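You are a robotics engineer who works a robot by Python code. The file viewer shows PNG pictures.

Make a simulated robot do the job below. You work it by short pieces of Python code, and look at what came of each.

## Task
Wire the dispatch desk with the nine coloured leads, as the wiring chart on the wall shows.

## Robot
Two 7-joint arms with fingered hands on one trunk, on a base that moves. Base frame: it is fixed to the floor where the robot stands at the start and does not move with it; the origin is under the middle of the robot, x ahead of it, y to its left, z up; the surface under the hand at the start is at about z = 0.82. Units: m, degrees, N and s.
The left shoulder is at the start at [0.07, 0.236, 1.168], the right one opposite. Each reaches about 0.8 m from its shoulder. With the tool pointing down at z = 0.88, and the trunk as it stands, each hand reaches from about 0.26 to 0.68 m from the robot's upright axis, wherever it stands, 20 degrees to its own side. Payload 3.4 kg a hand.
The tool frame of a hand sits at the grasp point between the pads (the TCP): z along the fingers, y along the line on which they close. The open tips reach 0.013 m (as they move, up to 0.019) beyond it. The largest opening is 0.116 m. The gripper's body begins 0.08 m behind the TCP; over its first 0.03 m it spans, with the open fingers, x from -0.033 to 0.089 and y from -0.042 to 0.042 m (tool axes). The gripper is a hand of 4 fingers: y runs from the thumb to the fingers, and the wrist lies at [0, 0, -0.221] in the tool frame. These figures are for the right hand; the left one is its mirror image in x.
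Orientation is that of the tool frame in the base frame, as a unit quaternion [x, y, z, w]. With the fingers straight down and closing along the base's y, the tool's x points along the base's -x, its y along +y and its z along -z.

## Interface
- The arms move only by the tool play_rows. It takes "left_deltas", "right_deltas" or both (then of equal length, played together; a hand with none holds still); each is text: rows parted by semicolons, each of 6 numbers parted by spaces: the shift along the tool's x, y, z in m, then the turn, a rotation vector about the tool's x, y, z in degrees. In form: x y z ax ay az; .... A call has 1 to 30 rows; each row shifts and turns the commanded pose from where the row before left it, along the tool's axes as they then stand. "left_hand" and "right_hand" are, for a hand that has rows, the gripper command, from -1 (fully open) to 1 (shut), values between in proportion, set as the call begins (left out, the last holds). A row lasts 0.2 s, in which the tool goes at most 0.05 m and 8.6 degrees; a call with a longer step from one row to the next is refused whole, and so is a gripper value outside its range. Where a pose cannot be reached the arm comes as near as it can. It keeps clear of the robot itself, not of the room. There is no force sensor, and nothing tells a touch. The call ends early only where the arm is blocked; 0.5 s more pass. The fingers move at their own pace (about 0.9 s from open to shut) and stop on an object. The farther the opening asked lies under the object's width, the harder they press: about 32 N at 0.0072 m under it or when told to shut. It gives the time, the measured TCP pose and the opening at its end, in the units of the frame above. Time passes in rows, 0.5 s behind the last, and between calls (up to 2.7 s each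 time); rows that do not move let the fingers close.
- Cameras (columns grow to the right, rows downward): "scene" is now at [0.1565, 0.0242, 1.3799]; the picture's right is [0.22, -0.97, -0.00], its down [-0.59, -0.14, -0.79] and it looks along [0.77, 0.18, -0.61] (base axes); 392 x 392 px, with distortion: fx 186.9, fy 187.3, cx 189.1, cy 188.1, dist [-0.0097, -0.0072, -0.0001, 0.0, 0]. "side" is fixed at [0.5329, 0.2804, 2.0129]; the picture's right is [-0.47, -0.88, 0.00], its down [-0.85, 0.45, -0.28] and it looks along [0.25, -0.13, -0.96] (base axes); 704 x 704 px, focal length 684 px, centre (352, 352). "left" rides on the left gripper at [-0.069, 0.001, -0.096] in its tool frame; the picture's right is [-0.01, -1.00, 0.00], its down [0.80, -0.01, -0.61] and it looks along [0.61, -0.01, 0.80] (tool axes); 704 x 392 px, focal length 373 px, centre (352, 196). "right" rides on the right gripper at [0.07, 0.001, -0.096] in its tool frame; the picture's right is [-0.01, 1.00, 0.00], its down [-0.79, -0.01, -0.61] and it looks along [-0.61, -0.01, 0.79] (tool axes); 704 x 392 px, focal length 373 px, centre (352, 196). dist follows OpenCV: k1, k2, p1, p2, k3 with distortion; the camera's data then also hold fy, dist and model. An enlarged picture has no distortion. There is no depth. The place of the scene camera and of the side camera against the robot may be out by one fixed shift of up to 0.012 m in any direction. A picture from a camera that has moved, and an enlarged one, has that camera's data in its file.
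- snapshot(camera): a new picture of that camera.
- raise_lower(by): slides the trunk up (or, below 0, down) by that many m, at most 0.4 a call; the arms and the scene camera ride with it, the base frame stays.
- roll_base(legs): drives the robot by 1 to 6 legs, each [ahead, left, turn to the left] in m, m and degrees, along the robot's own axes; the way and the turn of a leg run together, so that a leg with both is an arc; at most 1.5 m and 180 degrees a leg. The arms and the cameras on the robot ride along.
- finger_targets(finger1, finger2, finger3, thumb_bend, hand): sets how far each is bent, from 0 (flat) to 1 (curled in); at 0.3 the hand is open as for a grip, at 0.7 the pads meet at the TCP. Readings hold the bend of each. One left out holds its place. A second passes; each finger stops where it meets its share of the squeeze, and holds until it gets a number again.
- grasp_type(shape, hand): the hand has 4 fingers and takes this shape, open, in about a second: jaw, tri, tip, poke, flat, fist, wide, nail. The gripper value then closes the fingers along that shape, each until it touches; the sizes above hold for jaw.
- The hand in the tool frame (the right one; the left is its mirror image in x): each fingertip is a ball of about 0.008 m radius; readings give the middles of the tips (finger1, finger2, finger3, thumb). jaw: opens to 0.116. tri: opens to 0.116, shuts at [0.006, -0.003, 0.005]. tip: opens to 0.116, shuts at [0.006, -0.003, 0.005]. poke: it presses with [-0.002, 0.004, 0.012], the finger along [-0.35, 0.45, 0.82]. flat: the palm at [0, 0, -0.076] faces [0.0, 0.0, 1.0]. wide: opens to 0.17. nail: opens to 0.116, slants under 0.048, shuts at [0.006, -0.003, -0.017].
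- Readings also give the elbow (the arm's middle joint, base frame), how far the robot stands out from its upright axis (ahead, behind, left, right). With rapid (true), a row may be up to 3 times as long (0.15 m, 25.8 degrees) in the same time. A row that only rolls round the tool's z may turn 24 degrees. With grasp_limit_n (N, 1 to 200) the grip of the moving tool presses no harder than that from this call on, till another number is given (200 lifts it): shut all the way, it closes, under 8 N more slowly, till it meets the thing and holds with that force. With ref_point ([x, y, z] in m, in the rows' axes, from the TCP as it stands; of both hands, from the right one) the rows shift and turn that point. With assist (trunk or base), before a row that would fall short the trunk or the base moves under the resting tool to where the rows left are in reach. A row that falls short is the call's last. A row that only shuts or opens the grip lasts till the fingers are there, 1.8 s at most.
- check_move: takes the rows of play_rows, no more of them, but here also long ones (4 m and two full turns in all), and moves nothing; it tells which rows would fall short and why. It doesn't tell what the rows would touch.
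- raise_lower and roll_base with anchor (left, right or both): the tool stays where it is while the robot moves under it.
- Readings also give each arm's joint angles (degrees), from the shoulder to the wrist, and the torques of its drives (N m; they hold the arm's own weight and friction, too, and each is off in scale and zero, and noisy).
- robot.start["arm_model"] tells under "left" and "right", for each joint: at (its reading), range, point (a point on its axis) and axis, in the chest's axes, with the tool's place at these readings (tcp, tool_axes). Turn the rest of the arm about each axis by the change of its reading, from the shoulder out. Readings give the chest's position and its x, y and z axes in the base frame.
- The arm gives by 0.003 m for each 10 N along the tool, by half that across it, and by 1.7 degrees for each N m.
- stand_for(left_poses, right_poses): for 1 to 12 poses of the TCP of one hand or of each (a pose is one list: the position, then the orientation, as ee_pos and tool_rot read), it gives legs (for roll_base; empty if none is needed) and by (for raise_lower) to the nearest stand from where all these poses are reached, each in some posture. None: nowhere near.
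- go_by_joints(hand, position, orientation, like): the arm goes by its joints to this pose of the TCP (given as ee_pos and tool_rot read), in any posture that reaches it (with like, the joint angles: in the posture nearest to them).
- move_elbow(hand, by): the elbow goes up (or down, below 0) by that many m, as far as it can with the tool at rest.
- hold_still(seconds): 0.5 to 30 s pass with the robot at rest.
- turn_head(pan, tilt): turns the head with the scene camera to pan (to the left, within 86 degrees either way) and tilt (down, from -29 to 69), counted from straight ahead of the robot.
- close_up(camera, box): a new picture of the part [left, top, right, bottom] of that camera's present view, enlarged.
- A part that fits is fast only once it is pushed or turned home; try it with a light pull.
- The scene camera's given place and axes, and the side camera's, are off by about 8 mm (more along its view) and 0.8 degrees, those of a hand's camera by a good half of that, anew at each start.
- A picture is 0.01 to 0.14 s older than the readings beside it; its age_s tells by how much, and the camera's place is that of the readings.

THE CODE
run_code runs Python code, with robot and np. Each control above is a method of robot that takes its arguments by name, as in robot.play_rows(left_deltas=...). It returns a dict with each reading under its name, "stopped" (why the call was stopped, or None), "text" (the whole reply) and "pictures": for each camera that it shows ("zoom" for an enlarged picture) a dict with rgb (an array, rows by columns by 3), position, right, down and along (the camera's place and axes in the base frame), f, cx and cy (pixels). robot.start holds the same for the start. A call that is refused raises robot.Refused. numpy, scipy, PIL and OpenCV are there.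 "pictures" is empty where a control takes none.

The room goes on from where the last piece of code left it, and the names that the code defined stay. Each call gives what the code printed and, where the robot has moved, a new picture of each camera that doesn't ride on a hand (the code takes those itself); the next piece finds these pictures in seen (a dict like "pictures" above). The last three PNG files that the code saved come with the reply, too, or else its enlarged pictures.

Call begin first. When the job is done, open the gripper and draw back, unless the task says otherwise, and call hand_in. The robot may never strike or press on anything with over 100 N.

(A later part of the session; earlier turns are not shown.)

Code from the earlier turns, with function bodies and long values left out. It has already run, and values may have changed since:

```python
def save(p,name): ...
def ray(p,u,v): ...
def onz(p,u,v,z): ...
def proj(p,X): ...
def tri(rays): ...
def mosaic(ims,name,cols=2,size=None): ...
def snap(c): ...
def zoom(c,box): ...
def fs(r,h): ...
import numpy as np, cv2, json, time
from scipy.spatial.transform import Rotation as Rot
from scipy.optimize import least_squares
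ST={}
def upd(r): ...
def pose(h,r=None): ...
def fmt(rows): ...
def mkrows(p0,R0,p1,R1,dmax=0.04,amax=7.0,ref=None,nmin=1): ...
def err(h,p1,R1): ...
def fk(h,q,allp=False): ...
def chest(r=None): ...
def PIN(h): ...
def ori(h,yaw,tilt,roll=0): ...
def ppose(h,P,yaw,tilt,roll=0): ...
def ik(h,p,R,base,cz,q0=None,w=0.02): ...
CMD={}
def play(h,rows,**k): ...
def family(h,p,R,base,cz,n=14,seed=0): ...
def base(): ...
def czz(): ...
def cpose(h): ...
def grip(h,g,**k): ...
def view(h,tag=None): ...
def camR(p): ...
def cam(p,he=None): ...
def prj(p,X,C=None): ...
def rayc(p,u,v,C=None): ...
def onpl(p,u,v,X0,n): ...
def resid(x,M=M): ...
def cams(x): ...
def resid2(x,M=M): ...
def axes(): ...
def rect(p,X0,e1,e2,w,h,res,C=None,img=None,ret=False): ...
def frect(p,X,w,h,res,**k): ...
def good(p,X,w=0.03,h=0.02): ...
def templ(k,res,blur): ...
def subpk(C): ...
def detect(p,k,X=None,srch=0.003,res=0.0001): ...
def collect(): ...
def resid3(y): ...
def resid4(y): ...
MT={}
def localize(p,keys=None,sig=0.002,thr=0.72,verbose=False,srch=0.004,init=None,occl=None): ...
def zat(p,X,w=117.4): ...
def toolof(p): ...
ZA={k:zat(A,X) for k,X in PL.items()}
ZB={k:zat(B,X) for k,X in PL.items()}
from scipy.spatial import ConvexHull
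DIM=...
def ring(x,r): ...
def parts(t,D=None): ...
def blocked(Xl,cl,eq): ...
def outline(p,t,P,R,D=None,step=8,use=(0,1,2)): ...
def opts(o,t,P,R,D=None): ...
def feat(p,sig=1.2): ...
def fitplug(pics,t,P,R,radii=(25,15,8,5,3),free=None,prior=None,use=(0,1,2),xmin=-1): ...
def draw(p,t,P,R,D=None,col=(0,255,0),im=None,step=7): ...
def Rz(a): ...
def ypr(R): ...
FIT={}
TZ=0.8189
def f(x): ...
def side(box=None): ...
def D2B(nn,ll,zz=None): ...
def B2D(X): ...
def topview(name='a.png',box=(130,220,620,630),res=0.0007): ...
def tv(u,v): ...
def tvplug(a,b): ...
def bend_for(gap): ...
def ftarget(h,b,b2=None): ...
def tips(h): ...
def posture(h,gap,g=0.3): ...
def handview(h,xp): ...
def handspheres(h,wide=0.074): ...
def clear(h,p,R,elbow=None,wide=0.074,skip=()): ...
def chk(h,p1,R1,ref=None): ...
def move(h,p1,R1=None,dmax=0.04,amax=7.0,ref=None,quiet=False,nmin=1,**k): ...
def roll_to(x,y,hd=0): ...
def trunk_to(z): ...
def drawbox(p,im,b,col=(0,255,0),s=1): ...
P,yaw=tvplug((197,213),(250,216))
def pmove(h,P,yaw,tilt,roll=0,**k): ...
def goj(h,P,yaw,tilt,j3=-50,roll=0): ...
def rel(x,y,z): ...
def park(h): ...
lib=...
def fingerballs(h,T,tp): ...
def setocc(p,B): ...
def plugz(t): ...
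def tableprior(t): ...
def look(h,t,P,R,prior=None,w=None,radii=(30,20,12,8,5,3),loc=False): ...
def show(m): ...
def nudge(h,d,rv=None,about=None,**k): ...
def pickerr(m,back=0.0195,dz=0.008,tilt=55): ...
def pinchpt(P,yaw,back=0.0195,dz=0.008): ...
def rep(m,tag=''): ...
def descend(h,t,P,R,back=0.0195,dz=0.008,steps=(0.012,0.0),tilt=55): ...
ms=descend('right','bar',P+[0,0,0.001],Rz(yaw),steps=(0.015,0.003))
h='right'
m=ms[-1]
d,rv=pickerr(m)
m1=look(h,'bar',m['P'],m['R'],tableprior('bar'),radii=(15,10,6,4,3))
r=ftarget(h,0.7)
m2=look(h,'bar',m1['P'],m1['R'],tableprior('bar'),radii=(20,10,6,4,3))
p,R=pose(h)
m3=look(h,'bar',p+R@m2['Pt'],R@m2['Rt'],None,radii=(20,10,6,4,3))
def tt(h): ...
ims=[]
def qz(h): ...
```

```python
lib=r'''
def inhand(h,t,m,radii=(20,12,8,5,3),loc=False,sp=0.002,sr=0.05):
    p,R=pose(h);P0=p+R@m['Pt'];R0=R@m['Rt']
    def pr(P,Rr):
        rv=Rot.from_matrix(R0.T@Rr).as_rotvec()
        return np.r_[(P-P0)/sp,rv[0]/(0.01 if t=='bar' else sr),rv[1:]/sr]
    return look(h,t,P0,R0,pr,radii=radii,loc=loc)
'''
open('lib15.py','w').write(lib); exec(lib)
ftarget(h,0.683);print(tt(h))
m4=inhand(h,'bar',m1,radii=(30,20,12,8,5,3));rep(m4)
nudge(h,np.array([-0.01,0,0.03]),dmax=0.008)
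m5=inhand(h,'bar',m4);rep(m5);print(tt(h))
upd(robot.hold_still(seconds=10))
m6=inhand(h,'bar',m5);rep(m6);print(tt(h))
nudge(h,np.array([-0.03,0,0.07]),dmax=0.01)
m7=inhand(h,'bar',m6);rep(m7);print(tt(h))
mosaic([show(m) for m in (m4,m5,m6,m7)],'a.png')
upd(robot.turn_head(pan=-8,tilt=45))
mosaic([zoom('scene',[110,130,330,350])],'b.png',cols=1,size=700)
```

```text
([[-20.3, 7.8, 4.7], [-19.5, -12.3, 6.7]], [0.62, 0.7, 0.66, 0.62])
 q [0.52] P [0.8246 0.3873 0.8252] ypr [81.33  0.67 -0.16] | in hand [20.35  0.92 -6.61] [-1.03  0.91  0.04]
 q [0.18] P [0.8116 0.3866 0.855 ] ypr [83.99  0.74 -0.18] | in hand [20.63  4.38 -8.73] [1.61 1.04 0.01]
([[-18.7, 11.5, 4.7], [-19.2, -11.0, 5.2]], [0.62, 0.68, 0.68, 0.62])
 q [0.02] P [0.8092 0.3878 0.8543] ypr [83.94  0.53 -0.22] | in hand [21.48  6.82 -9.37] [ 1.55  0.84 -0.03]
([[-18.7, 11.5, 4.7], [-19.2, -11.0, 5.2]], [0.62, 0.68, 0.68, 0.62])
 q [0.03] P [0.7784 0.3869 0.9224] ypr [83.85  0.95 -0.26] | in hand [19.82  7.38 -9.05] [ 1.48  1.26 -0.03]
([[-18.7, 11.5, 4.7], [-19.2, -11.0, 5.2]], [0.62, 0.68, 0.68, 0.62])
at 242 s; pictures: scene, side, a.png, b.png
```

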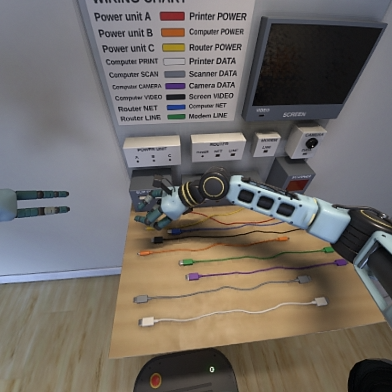

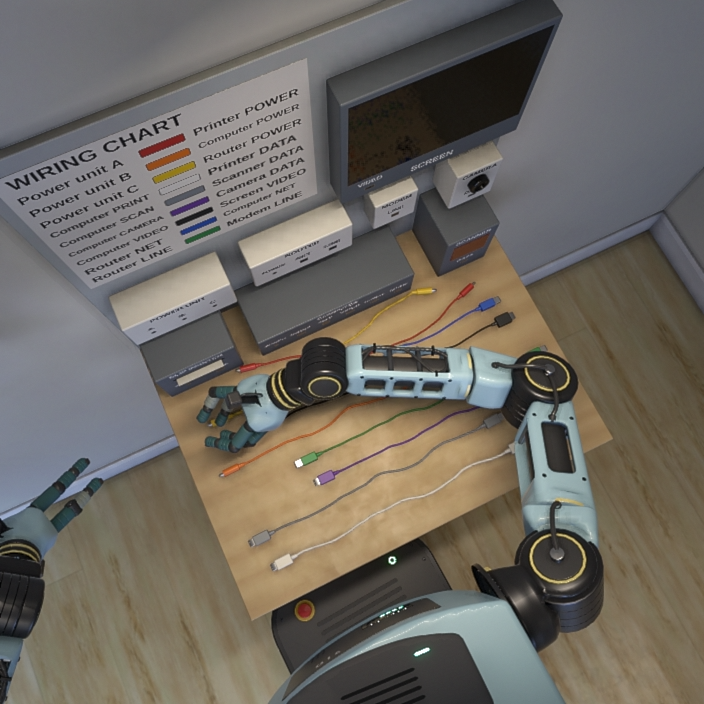

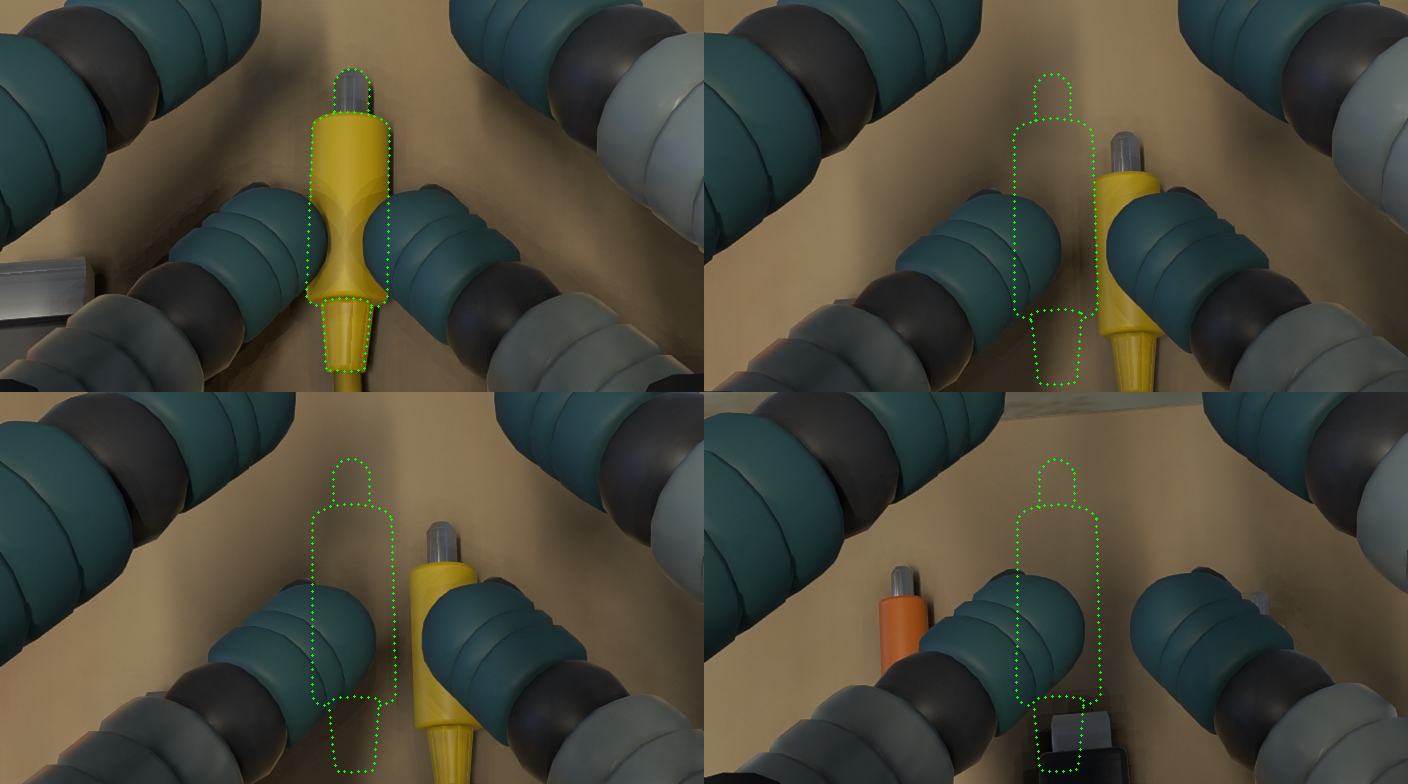

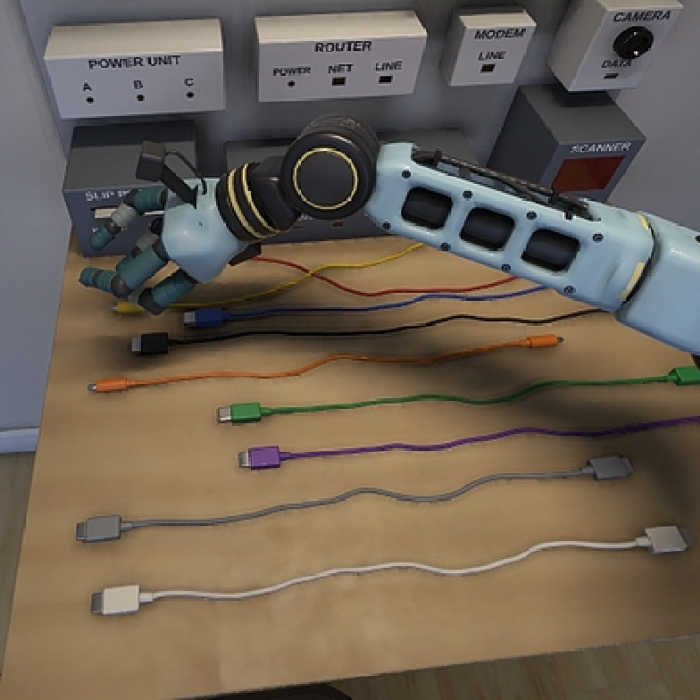

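```python
grip(h,0.55);print(tt(h))
P=np.array([0.8255,0.3865,plugz('bar')]);yaw=81.5;G=pinchpt(P,yaw)
pmove(h,G+[-0.002,0,0.035],yaw,55,dmax=0.02)
ms=descend(h,'bar',P,Rz(yaw),steps=(0.012,0.003))
m=ms[-1];d,rv=pickerr(m);nudge(h,d*[1,1,0],rv)
for i in range(6):
    nudge(h,np.array([0,0,-0.001]))
    m=look(h,'bar',m['P'],m['R'],tableprior('bar'),radii=(10,6,4,3));rep(m)
    p,R=cpose(h);p2,R2=pose(h);print('    cmd pin z',round((p+R@PIN(h))[2]-TZ,4),'meas',round((p2+R2@PIN(h))[2]-TZ,4),tt(h)[0],ST['right_joint torques'])
mosaic([show(ms[0]),show(m)],'a.png')
```

```text
([[-19.6, 20.6, 4.9], [-18.4, -21.5, 4.8]], [0.61, 0.61, 0.61, 0.61])
right err mm [1.1 1.4 0.6] deg [-0.3  0.1  0. ] q [52, 29, -69, 86, 94, -43, 43] elbow [ 0.59 -0.03  1.03]
 q [0.21] P [0.8239 0.3878 0.8248] ypr [79.74  0.02 -0.01] | in hand [ 19.83  -0.32 -36.13] [-1.87  0.24 -0.05]
  pick err [  0.2   0.5 -34. ] [-0.2 -0.  -1.9]
 q [0.47] P [0.823  0.3873 0.824 ] ypr [84.    0.06 -0.01] | in hand [ 19.3    0.99 -14.29] [ 4.33 -0.14 -0.2 ]
  pick err [  0.8  -0.3 -12.3] [ 0.2 -0.2  4.3]
 q [0.4] P [0.8232 0.3868 0.8247] ypr [83.91  0.03 -0.01] | in hand [19.26  1.78 -4.57] [0.15 0.19 0.15]
  pick err [-1.3 -0.1 -2.4] [-0.1  0.2  0.1]
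 q [0.23] P [0.8229 0.3873 0.824 ] ypr [84.31 -0.02 -0.01] | in hand [18.7  -0.36 -4.81] [-0.04 -0.38  0.04]
    cmd pin z 0.0108 meas 0.0103 [[-19.6, 20.6, 4.9], [-18.4, -21.5, 4.8]] [11.72, 1.96, 6.23, 4.04, 0.24, 0.53, 0.2]
 q [0.24] P [0.8229 0.3877 0.8247] ypr [83.66  0.01 -0.  ] | in hand [19.07 -0.43 -3.85] [-0.68 -0.34  0.1 ]
    cmd pin z 0.0098 meas 0.0101 [[-19.6, 20.6, 4.9], [-18.4, -21.5, 4.8]] [10.49, 2.43, 5.0, 3.24, 0.04, 0.23, 0.12]
 q [0.4] P [0.8228 0.388  0.8252] ypr [82.95  0.03  0.01] | in hand [19.55 -0.28 -3.28] [-1.34 -0.28  0.09]
    cmd pin z 0.0088 meas 0.01 [[-19.5, 20.0, 4.6], [-19.8, -20.8, 4.4]] [10.14, 3.14, 4.11, 3.4, -0.25, -0.09, 0.21]
 q [0.35] P [0.8232 0.3885 0.8245] ypr [83.22  0.09 -0.  ] | in hand [19.77  0.41 -4.01] [-1.03 -0.18  0.11]
    cmd pin z 0.0078 meas 0.0098 [[-19.2, 20.4, 4.5], [-19.3, -21.5, 4.1]] [9.07, 3.87, 3.43, 3.21, -0.44, -0.28, 0.26]
 q [0.45] P [0.8232 0.389  0.8233] ypr [83.45 -0.05 -0.02] | in hand [20.61  0.17 -5.21] [-0.89 -0.29  0.12]
    cmd pin z 0.0068 meas 0.0099 [[-18.4, 20.7, 4.9], [-19.8, -20.7, 4.2]] [8.48, 3.47, 2.88, 1.84, -0.72, -0.4, 0.06]
 q [0.39] P [0.8234 0.3891 0.8225] ypr [83.44 -0.08 -0.03] | in hand [21.34  0.52 -5.67] [-0.84 -0.3  -0.08]
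    cmd pin z 0.0058 meas 0.0099 [[-18.6, 20.8, 5.0], [-18.2, -21.6, 4.8]] [8.13, 4.58, 2.19, 0.86, -1.19, -0.42, 0.11]
at 253 s; pictures: scene, side, a.png
```

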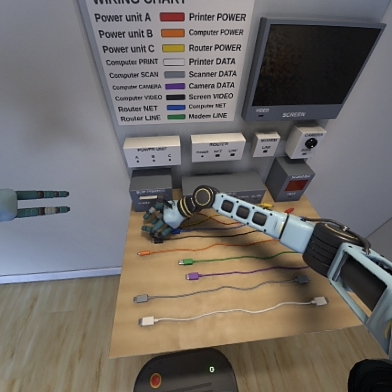

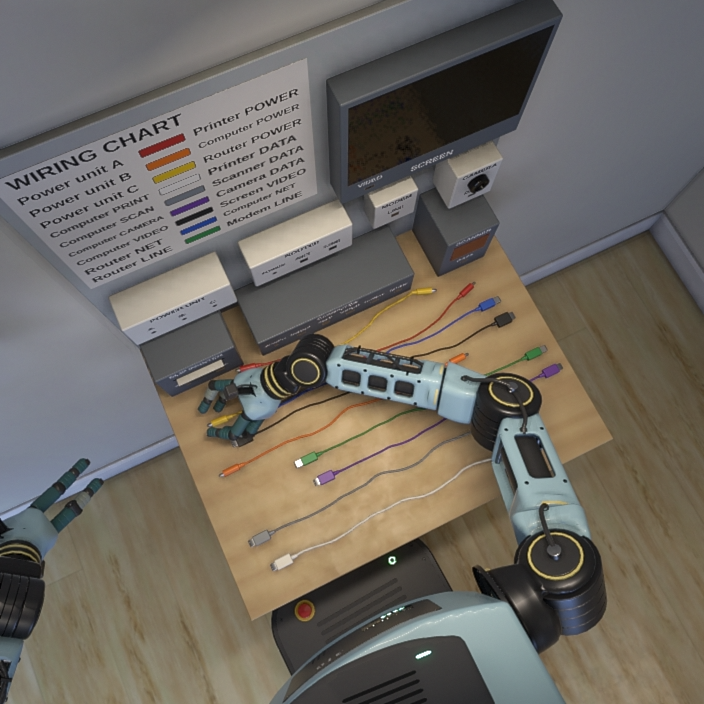

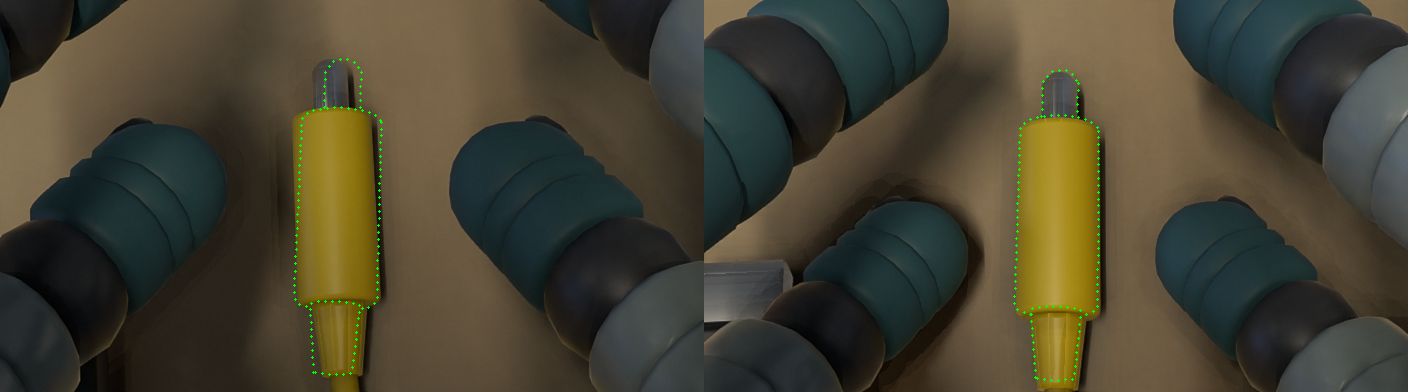

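```python
nudge(h,np.array([0,0,0.0035]))
lib=r'''
def viewpose(h,X,az,el,dist,tilt=80,yoff=0):
    """pinch pose so that the camera is at dist from X, looking along heading az, from elevation el"""
    c=np.array(X)-dist*np.array([np.cos(np.radians(el))*np.cos(np.radians(az)),np.cos(np.radians(el))*np.sin(np.radians(az)),-np.sin(np.radians(el))])
    R=ori(h,az+yoff,tilt);p=c-R@MT[h][0]
    return p+R@PIN(h),az+yoff,tilt
'''
open('lib16.py','w').write(lib); exec(lib)
X=pinchpt(m['P'],84)
for az in (-45,-60):
    v=viewpose('left',X,az,14,0.26,tilt=92,yoff=15);print(v,clear('left',*ppose('left',*v),wide=0.1))
    for q,mm,el in family('left',*ppose('left',*v),base(),czz(),n=8): 
        if q[5]<0: print('   ',q.round(0),round(mm),el.round(2))
```

```text
(array([0.7329, 0.4964, 0.8047]), -30, 92) [(7.3, 'table', 2), (170.0, 'printer', 8), (195.2, 'paper', 0)]
    [  56.   59. -130.  104.  -89.  -70. -120.] 17 [0.5  0.77 1.07]
    [  41.   63. -111.  104.  -96.  -63. -120.] 36 [0.47 0.78 1.06]
    [  26.   64.  -93.  104. -102.  -57. -119.] 40 [0.44 0.78 1.05]
    [  11.   64.  -74.  104. -109.  -51. -116.] 40 [0.41 0.78 1.04]
    [  -4.   60.  -56.  104. -118.  -44. -113.] 40 [0.38 0.77 1.02]
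    [ -18.   53.  -37.  104. -133.  -36. -104.] 31 [0.34 0.75 1.  ]
(array([0.7687, 0.5149, 0.8047]), -45, 92) [(27.1, 'table', 5), (145.6, 'printer', 8), (180.1, 'paper', 8)]
    [  62.   59. -130.   90. -109.  -63.  -95.] 17 [0.51 0.77 1.09]
    [  49.   63. -111.   90. -119.  -57.  -92.] 36 [0.48 0.78 1.07]
    [  35.   64.  -93.   90. -127.  -52.  -88.] 37 [0.46 0.78 1.06]
    [  20.   63.  -74.   90. -137.  -48.  -83.] 27 [0.43 0.78 1.04]
    [   7.   60.  -56.   90. -149.  -44.  -75.] 15 [0.41 0.77 1.03]
    [-18.  25.   0.  90. 134. -49. -26.] 30 [0.33 0.66 0.93]
at 253 s; pictures: scene, side
```

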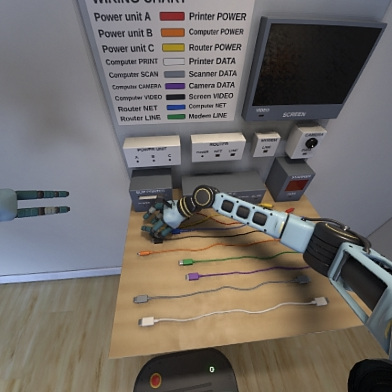

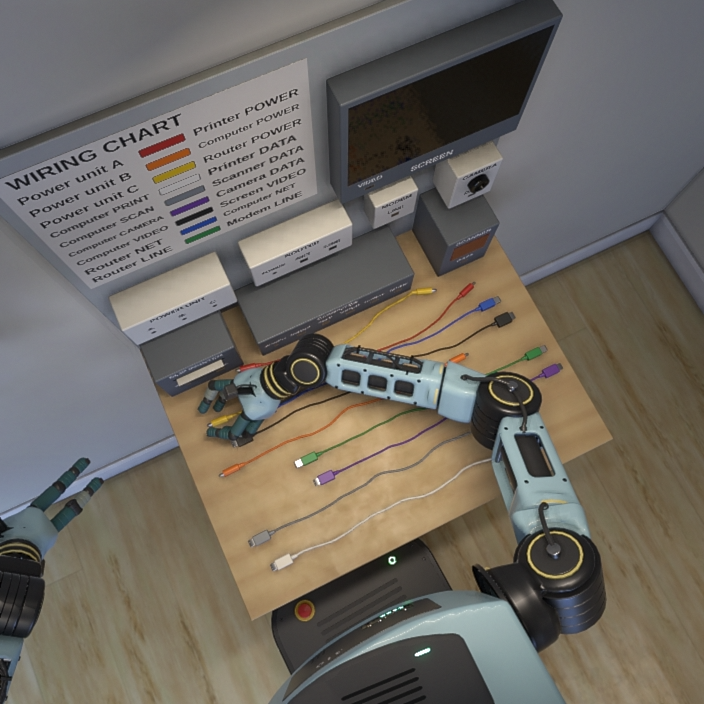

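```python
lib=r'''
FL=np.diag([-1.,-1,1])
def vpose(h,X,az,el,dist,tilt=32):
    c=np.array(X)-dist*np.array([np.cos(np.radians(el))*np.cos(np.radians(az)),np.cos(np.radians(el))*np.sin(np.radians(az)),-np.sin(np.radians(el))])
    R=ori(h,az,tilt)@FL
    return c-R@MT[h][0],R
def gmove(h,p,R,**k):
    t=chk(h,p,R)['text']
    if not t.startswith('every row'): raise RuntimeError(t.split('\n')[0])
    return move(h,p,R,**k)
def rollz(h,a):
    if h not in CMD: CMD[h]=pose(h)
    n=int(np.ceil(abs(a)/22));return play(h,[[0,0,0,0,0,a/n]]*n)
def gojp(h,p,R,j3=-60,sel=lambda q:q[5]<0):
    fam=[f for f in family(h,p,R,base(),czz(),n=10) if sel(f[0])]
    q=max(fam,key=lambda f:min(f[1],18)-0.2*abs(f[0][2]-j3))[0]
    r=upd(robot.go_by_joints(hand=h,position=[float(x) for x in p],orientation=[float(x) for x in Rot.from_matrix(R).as_quat()],like=[float(x) for x in q]))
    CMD[h]=(p,R);e=err(h,p,R)
    print(h,'goj',r['stopped'],np.round(r[h+'_joint angles']).astype(int).tolist(),(e[0]*1000).round(1),np.round(r[h+'_elbow'],2))
    if r['stopped'] or np.linalg.norm(e[0])>0.01: CMD.pop(h);raise RuntimeError('goj')
'''
open('lib17.py','w').write(lib); exec(lib)
p,R=vpose('left',X,-72,9,0.27,tilt=36);print(p,clear('left',p,R,wide=0.11))
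for q,mm,el in family('left',p,R,base(),czz(),n=8): print('   ',q.round(0),round(mm),el.round(2))
print(ST['left_joint angles'],pose('left')[0])
```

```text
[0.7735 0.5162 0.8326] [(36.2, 'table', 8), (118.5, 'printer', 0), (139.4, 'paper', 0)]
    [  97.   63. -130.  103.  -57.   31.   29.] 17 [0.52 0.78 1.18]
    [  97.   63. -130.  103.  123.  -31. -151.] 17 [0.52 0.78 1.18]
    [  83.   67. -111.  103.  -67.   37.   35.] 36 [0.51 0.79 1.15]
    [  83.   67. -111.  103.  113.  -37. -145.] 27 [0.51 0.79 1.15]
    [ 67.  68. -93. 103. -75.  42.  38.] 41 [0.49 0.79 1.13]
    [  67.   68.  -93.  103.  105.  -42. -142.] 30 [0.49 0.79 1.13]
    [ 52.  67. -74. 103. -81.  47.  40.] 41 [0.48 0.79 1.1 ]
    [  52.   67.  -74.  103.   99.  -47. -140.] 32 [0.48 0.79 1.1 ]
    [ 36.  64. -56. 103. -87.  53.  40.] 41 [0.47 0.78 1.08]
    [  36.   64.  -56.  103.   93.  -53. -140.] 32 [0.47 0.78 1.08]
    [ 23.  58. -37. 103. -94.  62.  40.] 41 [0.46 0.77 1.04]
    [  23.   58.  -37.  103.   86.  -62. -140.] 32 [0.46 0.77 1.04]
    [  12.   45.  -19.  103. -105.   75.   38.] 40 [0.44 0.73 0.99]
    [  12.   45.  -19.  103.   75.  -74. -142.] 30 [0.44 0.73 0.99]
    [   8.   23.    0.  103. -123.   93.   30.] 22 [0.44 0.65 0.93]
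    [   8.   23.    0.  103.   57.  -93. -150.] 22 [0.44 0.65 0.93]
[52.1, 89.1, -50.4, 130.8, 62.1, -62.5, 138.0] [0.799  0.6454 1.0146]
at 253 s; pictures: none, as the robot has not moved
```

```python
gojp('left',p+[-0.03,0.10,0.17],R)
gmove('left',p+[0,0.02,0.06],R);gmove('left',p,R,dmax=0.02)
V=view('left');localize(V,verbose=True)
nudge(h,np.array([0,0,-0.001]))
Zv=zat(V,X+[0,0,0.008],w=130)
mosaic([V,Zv],'a.png',cols=1);print(tt(h),pose(h)[0]+pose(h)[1]@PIN(h))
```

```text
left goj None [46, 89, -45, 111, 119, -69, -146] [-1.   0.1 -0.5] [0.41 0.82 1.17]
left err mm [-0.6  0.4  0.5] deg [ 0.2 -0.2  0.1] q [40, 70, -52, 108, 99, -59, -138] elbow [0.46 0.8  1.11]
left err mm [ 0.7 -0.2 -0.3] deg [ 0.  -0.2  0. ] q [36, 65, -56, 104, 93, -53, -139] elbow [0.47 0.79 1.08]
loc dc [ 1.18  0.84 -1.72] dr [-0.15  0.02  0.06] [('prP', 0.73, 0.03), ('prD', 0.88, 0.11), ('cPr', 0.77, 0.05)]
([[-18.6, 20.8, 5.0], [-19.1, -19.8, 4.9]], [0.61, 0.61, 0.61, 0.61]) [0.8205 0.3671 0.8288]
at 262 s; pictures: scene, side, a.png
```

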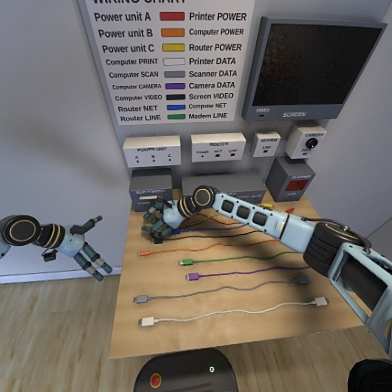

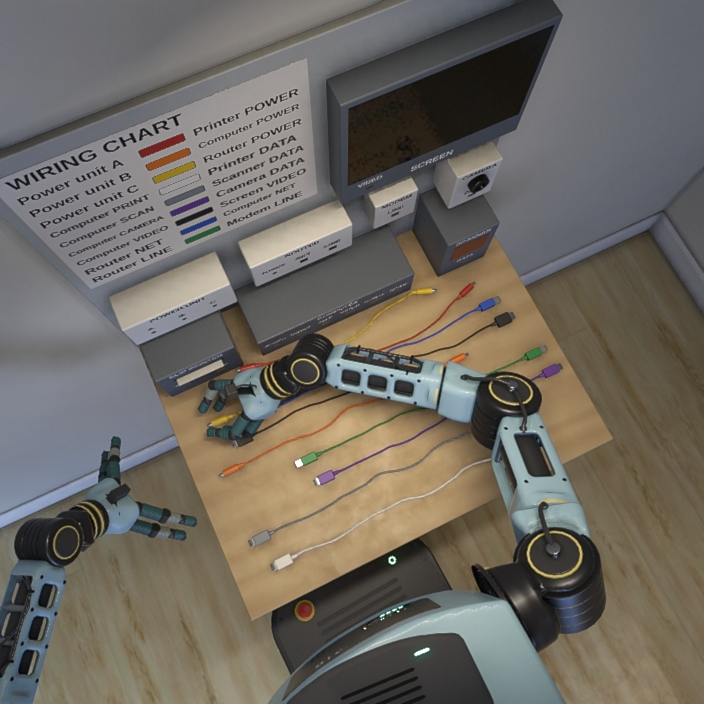

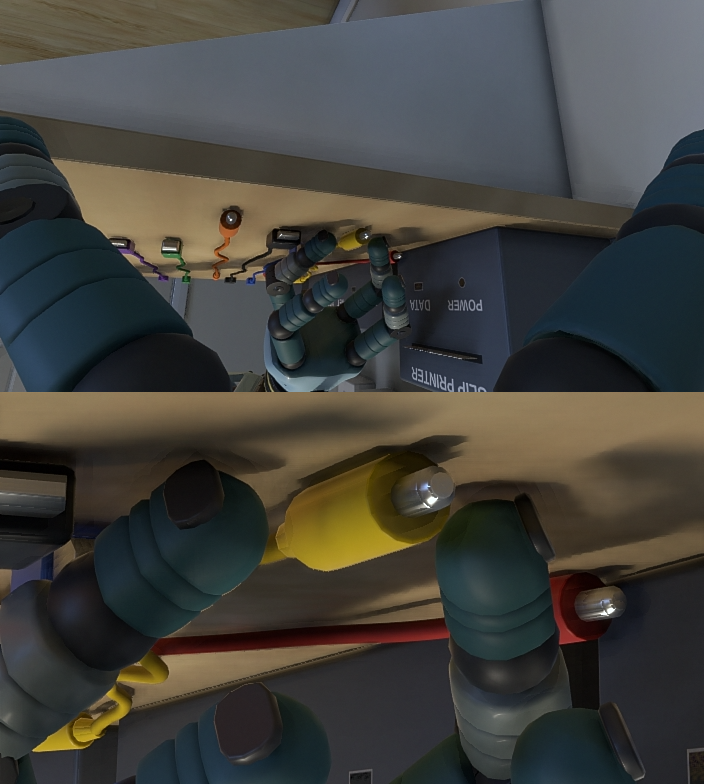

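```python
lib=r'''
from scipy.ndimage import gaussian_filter
def feat2(p):
    if 'f2' not in p:
        im=cv2.GaussianBlur(p['rgb'].astype(np.float32),(0,0),0.7);g=np.log(im+6)
        p['f2']=np.dstack([(g[...,0]-g[...,1]+1.2)/3.0*39,(g[...,2]-g[...,1]+2.2)/3.6*39,(g.mean(2)-1.8)/3.8*19]).astype(np.float32);p['sm']=im
    return p['f2']
def edges(p,uv,o,r):
    e=6;s=np.arange(-r-e,r+e+1);G=(uv[:,None]+s[None,:,None]*o[:,None,3:5]).astype(np.float32)
    V=cv2.remap(feat2(p),G[...,0],G[...,1],cv2.INTER_LINEAR,borderMode=cv2.BORDER_REPLICATE)
    C=cv2.remap(p['sm'],G[...,0],G[...,1],cv2.INTER_LINEAR,borderMode=cv2.BORDER_REPLICATE)
    I=np.clip(np.round(V).astype(int),0,[39,39,19]);dd=np.zeros(len(uv));w=np.zeros(len(uv))
    g=np.linalg.norm(C[:,2:]-C[:,:-2],axis=2);g=np.pad(g,((0,0),(1,1)));gn=g/(C.mean(2)+25)
    for grp in((0,2),(1,)):
        k=np.isin(o[:,5],grp)
        if k.sum()<3: continue
        J=I[k];H=[];mg=max(1,r//4)
        for sel in(s<=-mg,s>=mg):
            h=np.zeros((40,40,20));np.add.at(h,tuple(J[:,sel].reshape(-1,3).T),1);H.append(gaussian_filter(h,(0.6,0.6,0.7))/h.sum()+1e-6)
        Pf=np.clip((H[0]/(H[0]+H[1]))[J[...,0],J[...,1],J[...,2]],0.08,0.92);L=np.log(Pf/(1-Pf))
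        cs=np.pad(np.cumsum(L,1),((0,0),(1,0)));i=np.arange(e,len(s)-e)
        sc=((cs[:,i]-cs[:,i-5])-(cs[:,i+6]-cs[:,i+1]))/24.4
        sw=sc*np.exp(-0.3*(s[i]/r)**2)+0.15*np.minimum(gn[k][:,i],0.6)
        j=sw.argmax(1);n=np.arange(len(j));best=sc[n,j];j=j+e;gk=g[k]
        j=j+np.stack([gk[n,j-1],gk[n,j]*1.05,gk[n,j+1]],1).argmax(1)-1
        a,b,c=gk[n,j-1],gk[n,j],gk[n,j+1]
        dd[k]=s[j]+np.clip(0.5*(a-c)/np.minimum(a-2*b+c,-1e-3),-0.6,0.6);w[k]=np.clip((best-0.15)/0.5,0,1)
    return dd,w*np.where(o[:,5]==2,0.3,np.where(o[:,5]==1,0.7,1))
def fitplug(pics,t,P,R,radii=(25,15,8,5,3),free=None,prior=None,use=(0,1,2),xmin=-1):
    D=np.array(DIM[t],float);free=list(free or []);P=np.array(P,float)
    for rad in radii:
        data=[]
        for p in pics:
            k=min(1,p['f']/np.linalg.norm(P-cam(p)[0])/12000);r=max(2,int(round(rad*max(k,0.5))))
            o=outline(p,t,P,R,D,step=max(2,4*k),use=use);X=opts(o,t,P,R,D);uv=prj(p,X);H,W=p['rgb'].shape[:2]
            ok=(uv[:,0]>3)&(uv[:,0]<W-4)&(uv[:,1]>3)&(uv[:,1]<H-4)&((X-P)@R[:,0]>xmin)
            if 'occ' in p: ok&=~p['occ'](X)
            # drop outline that lies over another part of the plug
            for j,q in enumerate(parts(t,D)):
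                eq=ConvexHull(prj(p,P+q@R.T)).equations
                ins=((uv+3*o[:,3:5])@eq[:,:2].T+eq[:,2]).max(1)<0
                ok&=~(ins&(o[:,5]!=j)&(o[:,5]!=1)&(j!=1))
            o=o[ok];uv=uv[ok]
            if len(o)<5: continue
            dd,w=edges(p,uv,o,r)
            data.append((p,o,uv+dd[:,None]*o[:,3:5],w,cam(p)))
        sc=max(0.8,rad/5)
        def unpack(x):
            D2=D.copy();D2[free]+=x[6:]*1000
            return P+x[:3],R@Rot.from_rotvec(x[3:6]*30).as_matrix(),D2
        def f(x,raw=False):
            P2,R2,D2=unpack(x);E=[]
            for p,o,m,w,C in data:
                e=np.sum((prj(p,opts(o,t,P2,R2,D2),C)-m)*o[:,3:5],1)
                E.append(np.c_[e,w] if raw else np.sign(e)*np.sqrt(np.log1p((e/sc)**2))*np.sqrt(w)*0.7)
            if raw: return E
            return np.r_[np.concatenate(E),x[:3]/0.02,x[3:6]*30/0.3,x[6:]/0.003,prior(P2,R2) if prior else []]
        x=least_squares(f,np.zeros(6+len(free)),x_scale=0.001,max_nfev=15).x
        q=[round(float(np.mean((np.abs(E[:,0])<1.5)*(E[:,1]>0.15))),2) for E in f(x,True)]
        P,R,D=unpack(x)
    return P,R,D,q
'''
open('lib18.py','w').write(lib); exec(lib)
for k,t in (('yellowR','bar'),('redR','bar'),('blueR','rj'),('blackR','hd')):
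    P,R,D=FIT[k];P,R,D,q=fitplug([ZA[k],ZB[k]],t,P,R,radii=(10,6,4,3),free=[0,1,4,5] if t=='bar' else [0,1,2,5])
    print(k,P,ypr(R),D.round(2),q)
ims=[]
for mm in ms+[m]:
    P,R,D,q=fitplug([mm['Z']],'bar',mm['P'],mm['R'],radii=(25,15,8,5,3),prior=lambda P,R:[R[2,0]/0.005,R[2,1]/0.005])
    print(P,ypr(R),q,(ori(h,0,55)@(mm['T'][1].T@(P-mm['T'][0])-PIN(h))*1000).round(2));ims.append(draw(mm['Z'],'bar',P,R))
mosaic(ims,'a.png')
```

```text
yellowR [ 0.8378 -0.0679  0.8246] [-113.81    0.09   -1.  ] [28.23 11.88 11.95  1.    8.84  5.48  5.45  1.  ] [0.89, 0.92]
redR [ 0.8322 -0.1467  0.8248] [-74.62  -0.12  -1.16] [28.1  12.04 11.95  1.    8.96  5.43  5.45  1.  ] [0.87, 0.81]
blueR [ 0.7857 -0.1656  0.8252] [-92.52   0.11  -2.18] [27.76 14.62 12.76  1.5  13.   11.69  8.1   1.  ] [0.67, 0.75]
blackR [ 0.7471 -0.1768  0.8239] [-92.82   0.51  -0.67] [27.6  20.78 10.78  1.5   9.3  14.01  4.4   1.  ] [0.87, 0.81]
[0.8224 0.3881 0.8247] [84.14  0.12 -0.  ] [0.82] [ 19.9    1.2  -36.29]
[0.823  0.3874 0.8241] [84.08  0.07 -0.01] [0.82] [ 19.32   1.07 -14.18]
[0.8231 0.3868 0.8249] [84.19  0.14 -0.04] [0.82] [19.24  1.85 -4.39]
[0.8233 0.3878 0.8246] [84.16  0.13 -0.04] [0.82] [20.06  0.49 -3.51]
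at 262 s; pictures: a.png
```

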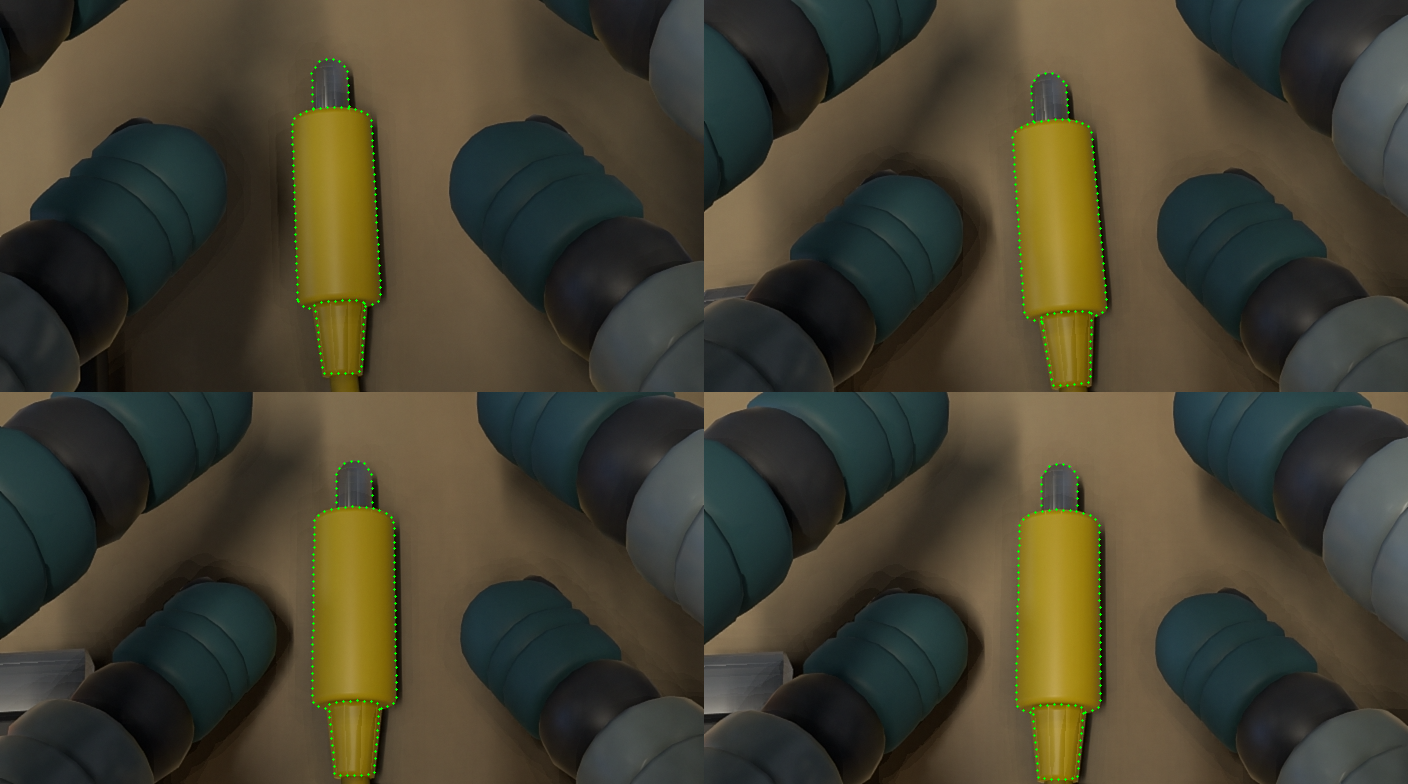

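```python
lib=r'''
TILT=64
def lowdz(tilt):
    t=np.radians(tilt);return max(0.008,(5.3*np.sin(t)+9.6*np.cos(t))/1000)
def rep(m,tag=''):
    h=m['h'];Ri=ori(h,0,TILT);d=Ri@(m['Pt']-PIN(h))
    print(tag,'q',m['q'],'P',m['P'],'ypr',ypr(m['R']),'| in hand',(d*1000).round(2),ypr(Ri@m['Rt']))
def tt(h): return (tips(h)[1:3]*1000).round(1).tolist()
def flip(im): return np.ascontiguousarray(im[::-1,::-1])
'''
open('lib19.py','w').write(lib); exec(lib)
DIM['bar']=[28.1,12.0,12.0,1.0,9.0,5.45,5.45,1.0];DIM['hd']=[27.6,20.75,10.75,1.5,9.3,14.0,4.4,1.0]
P=np.array([0.8232,0.3875,plugz('bar')]);yaw=84.1;G=pinchpt(P,yaw,dz=lowdz(TILT));print(G,clear(h,*ppose(h,G,yaw,TILT),wide=0.056,skip=['table']))
nudge(h,np.array([0,0,0.008]));ftarget(h,bend_for(0.02))
pmove(h,G+[0,0,0.008],yaw,TILT)
ms=descend(h,'bar',P,Rz(yaw),dz=lowdz(TILT),steps=(0.002,0.0),tilt=TILT)
Zs=[zat(V,X+[0,0,0.008],w=130)]
ftarget(h,bend_for(0.0135));print(tt(h))
m1=look(h,'bar',ms[-1]['P'],ms[-1]['R'],tableprior('bar'),radii=(20,10,6,4,3));rep(m1)
Zs.append(zat(V,X+[0,0,0.008],w=130))
mosaic([show(ms[-1]),show(m1)]+[flip(z['rgb']) for z in Zs],'a.png')
```

```text
[0.8212 0.3681 0.8279] [(14.4, 'paper', 13), (19.3, 'printer', 13), (34.7, 'computer', 14)]
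right err mm [-0.9 -0.9  0.3] deg [0.1 0.2 0.3] q [44, 26, -62, 78, 107, -43, 21] elbow [ 0.57 -0.02  1.  ]
 q [0.82] P [0.824  0.388  0.8237] ypr [84.16  0.18 -0.  ] | in hand [ 18.78   1.79 -10.57] [0.35 0.23 0.16]
  pick err [-1.8 -0.5 -7.5] [-0.   0.2  0.3]
 q [0.82] P [0.8238 0.3878 0.8249] ypr [84.2   0.08 -0.01] | in hand [19.43 -0.07 -5.46] [-0.14  0.05  0.13]
  pick err [-0.  -0.1 -2.4] [ 0.   0.1 -0.1]
 q [0.82] P [0.8231 0.3879 0.824 ] ypr [84.23  0.11 -0.02] | in hand [19.64 -0.34 -3.56] [-0.14 -0.   -0.45]
  pick err [ 0.2  0.1 -0.5] [ 0.1 -0.4 -0.1]
[[-19.0, 16.2, 5.5], [-18.9, -15.5, 4.8]]
 q [0.83] P [0.8231 0.3878 0.8242] ypr [84.16  0.19 -0.  ] | in hand [19.47 -0.38 -3.44] [-0.2   0.12 -0.4 ]
at 268 s; pictures: scene, side, a.png
```

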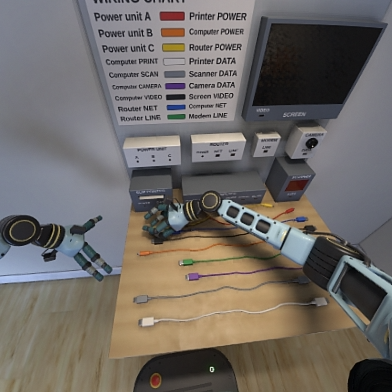

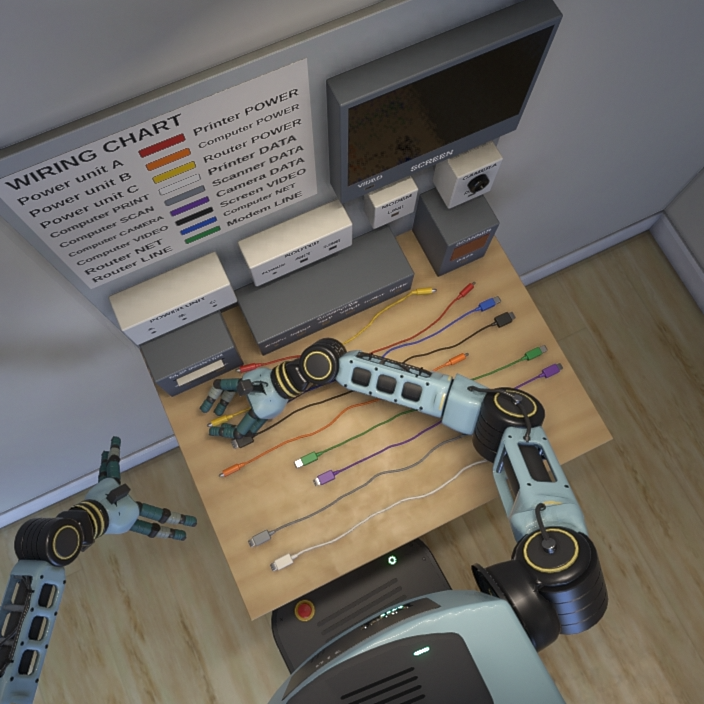

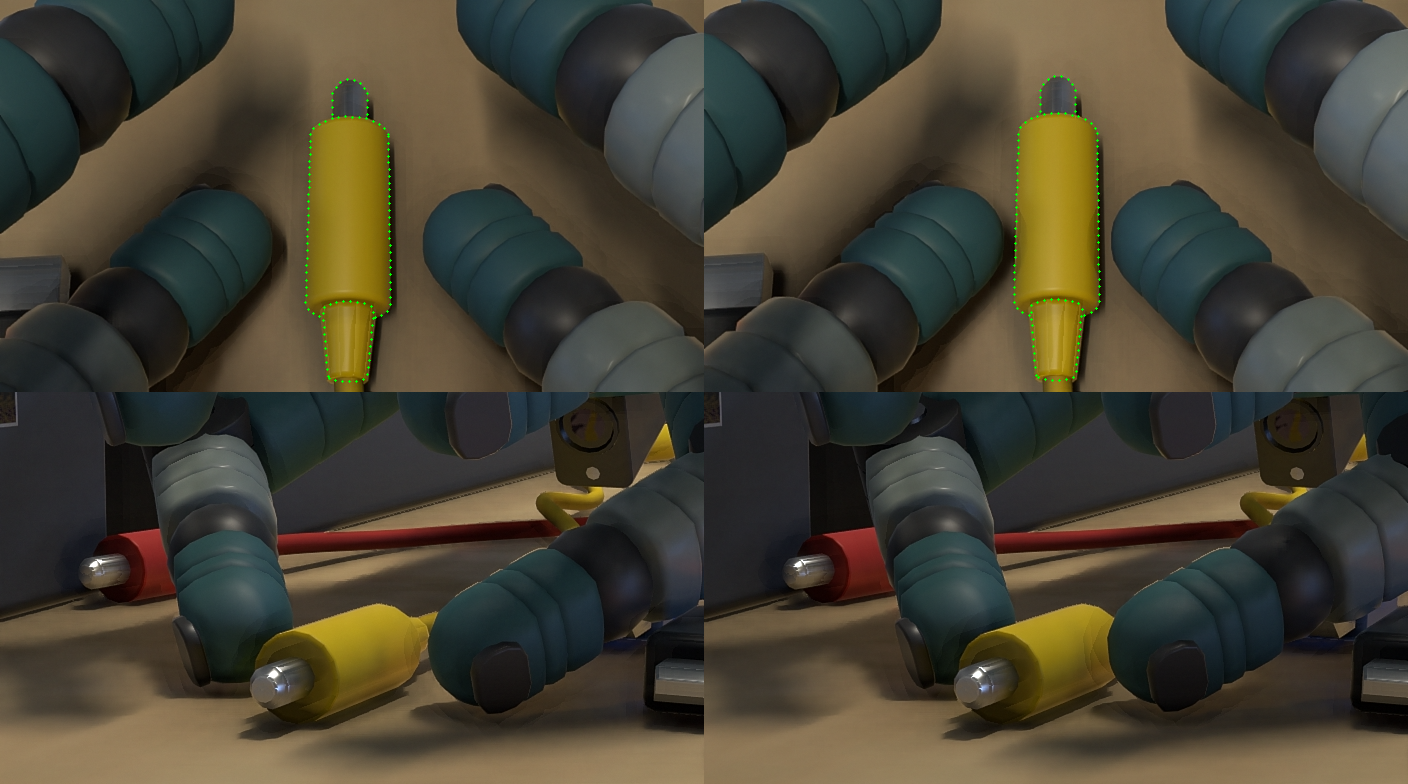

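```python
ftarget(h,0.682);print(tt(h))
m2=look(h,'bar',m1['P'],m1['R'],None,radii=(20,10,6,4,3));rep(m2);print(tt(h))
Zs=[zat(V,X+[0,0,0.008],w=130)]
nudge(h,np.array([0,0,0.008]),dmax=0.004)
m3=inhand(h,'bar',m2,radii=(30,20,12,8,5,3));rep(m3);print(tt(h))
Zs.append(zat(V,X+[0,0,0.012],w=130))
mosaic([show(m2),show(m3)]+[flip(z['rgb']) for z in Zs],'a.png')
```

```text
[[-19.7, 12.7, 5.3], [-18.7, -10.9, 4.5]]
 q [0.79] P [0.8232 0.3879 0.8243] ypr [84.4   1.07  5.27] | in hand [19.54 -0.52 -3.4 ] [0.03 1.   4.87]
[[-19.7, 12.7, 5.3], [-18.7, -10.9, 4.5]]
 q [0.78] P [0.8229 0.3872 0.8328] ypr [84.37  0.95  5.28] | in hand [19.3  -0.53 -3.12] [0.   0.9  4.79]
[[-19.7, 12.7, 5.3], [-18.7, -10.9, 4.5]]
at 271 s; pictures: scene, side, a.png
```

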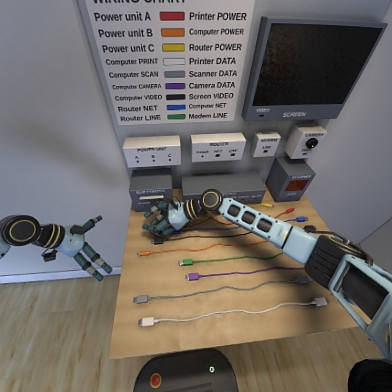

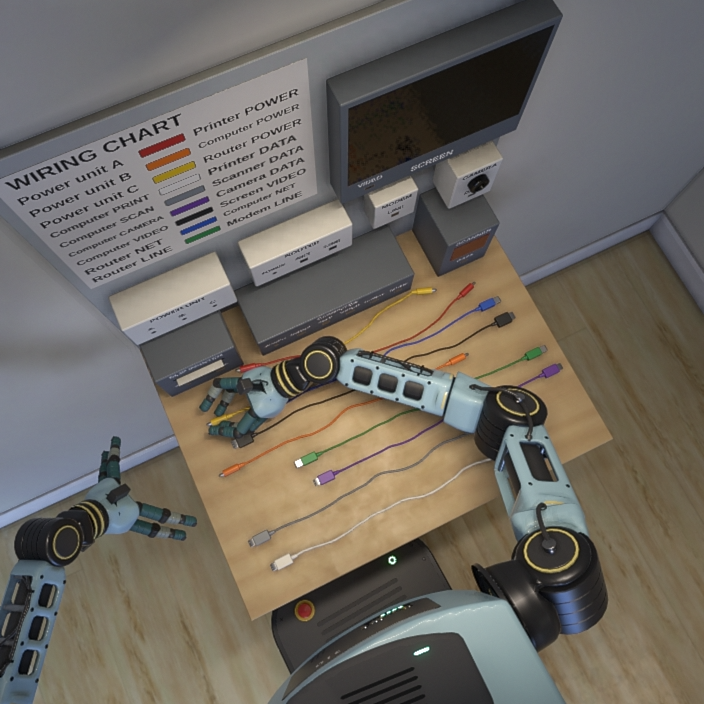

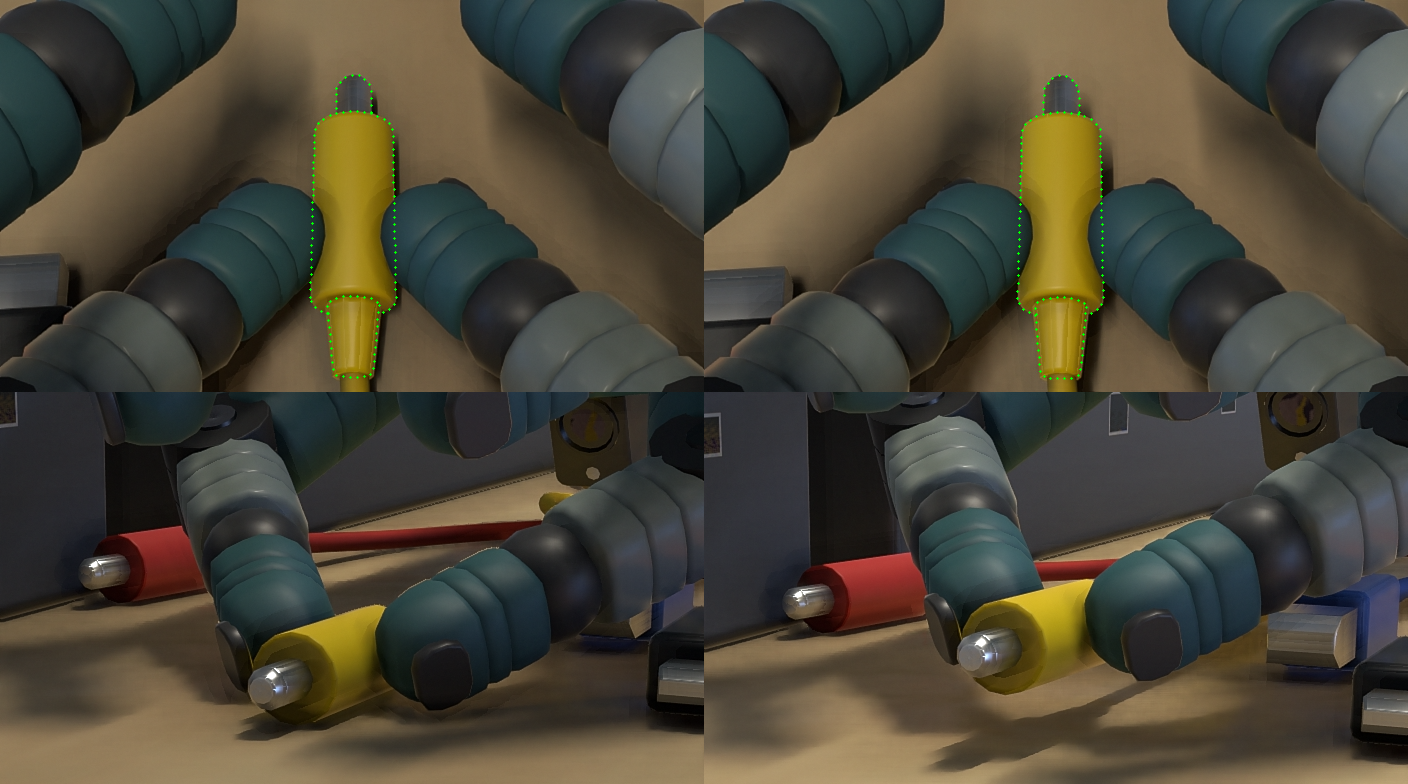

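```python
nudge(h,np.array([-0.01,0,0.04]),dmax=0.01)
m4=inhand(h,'bar',m3);rep(m4)
nudge(h,np.array([-0.04,-0.02,0.08]),dmax=0.015)
m5=inhand(h,'bar',m4);rep(m5)
upd(robot.hold_still(seconds=15))
m6=inhand(h,'bar',m5);rep(m6);print(tt(h))
mosaic([show(m4),show(m6),flip(snap('left')['rgb'])],'a.png')
mosaic([zoom('scene',[110,130,330,350])],'b.png',cols=1,size=700)
```

```text
q [0.89] P [0.8132 0.3872 0.8714] ypr [84.15 -0.24  5.33] | in hand [19.56 -0.48 -3.3 ] [-0.16 -0.35  4.95]
 q [0.65] P [0.774  0.3679 0.9531] ypr [85.04  0.49  5.37] | in hand [19.56 -0.1  -3.36] [0.77 0.51 4.98]
 q [0.5] P [0.7729 0.3668 0.9543] ypr [86.52  2.07  5.41] | in hand [18.32  0.87 -2.05] [2.22 2.1  5.01]
[[-19.7, 12.7, 5.3], [-18.7, -10.9, 4.5]]
at 291 s; pictures: scene, side, a.png, b.png
```

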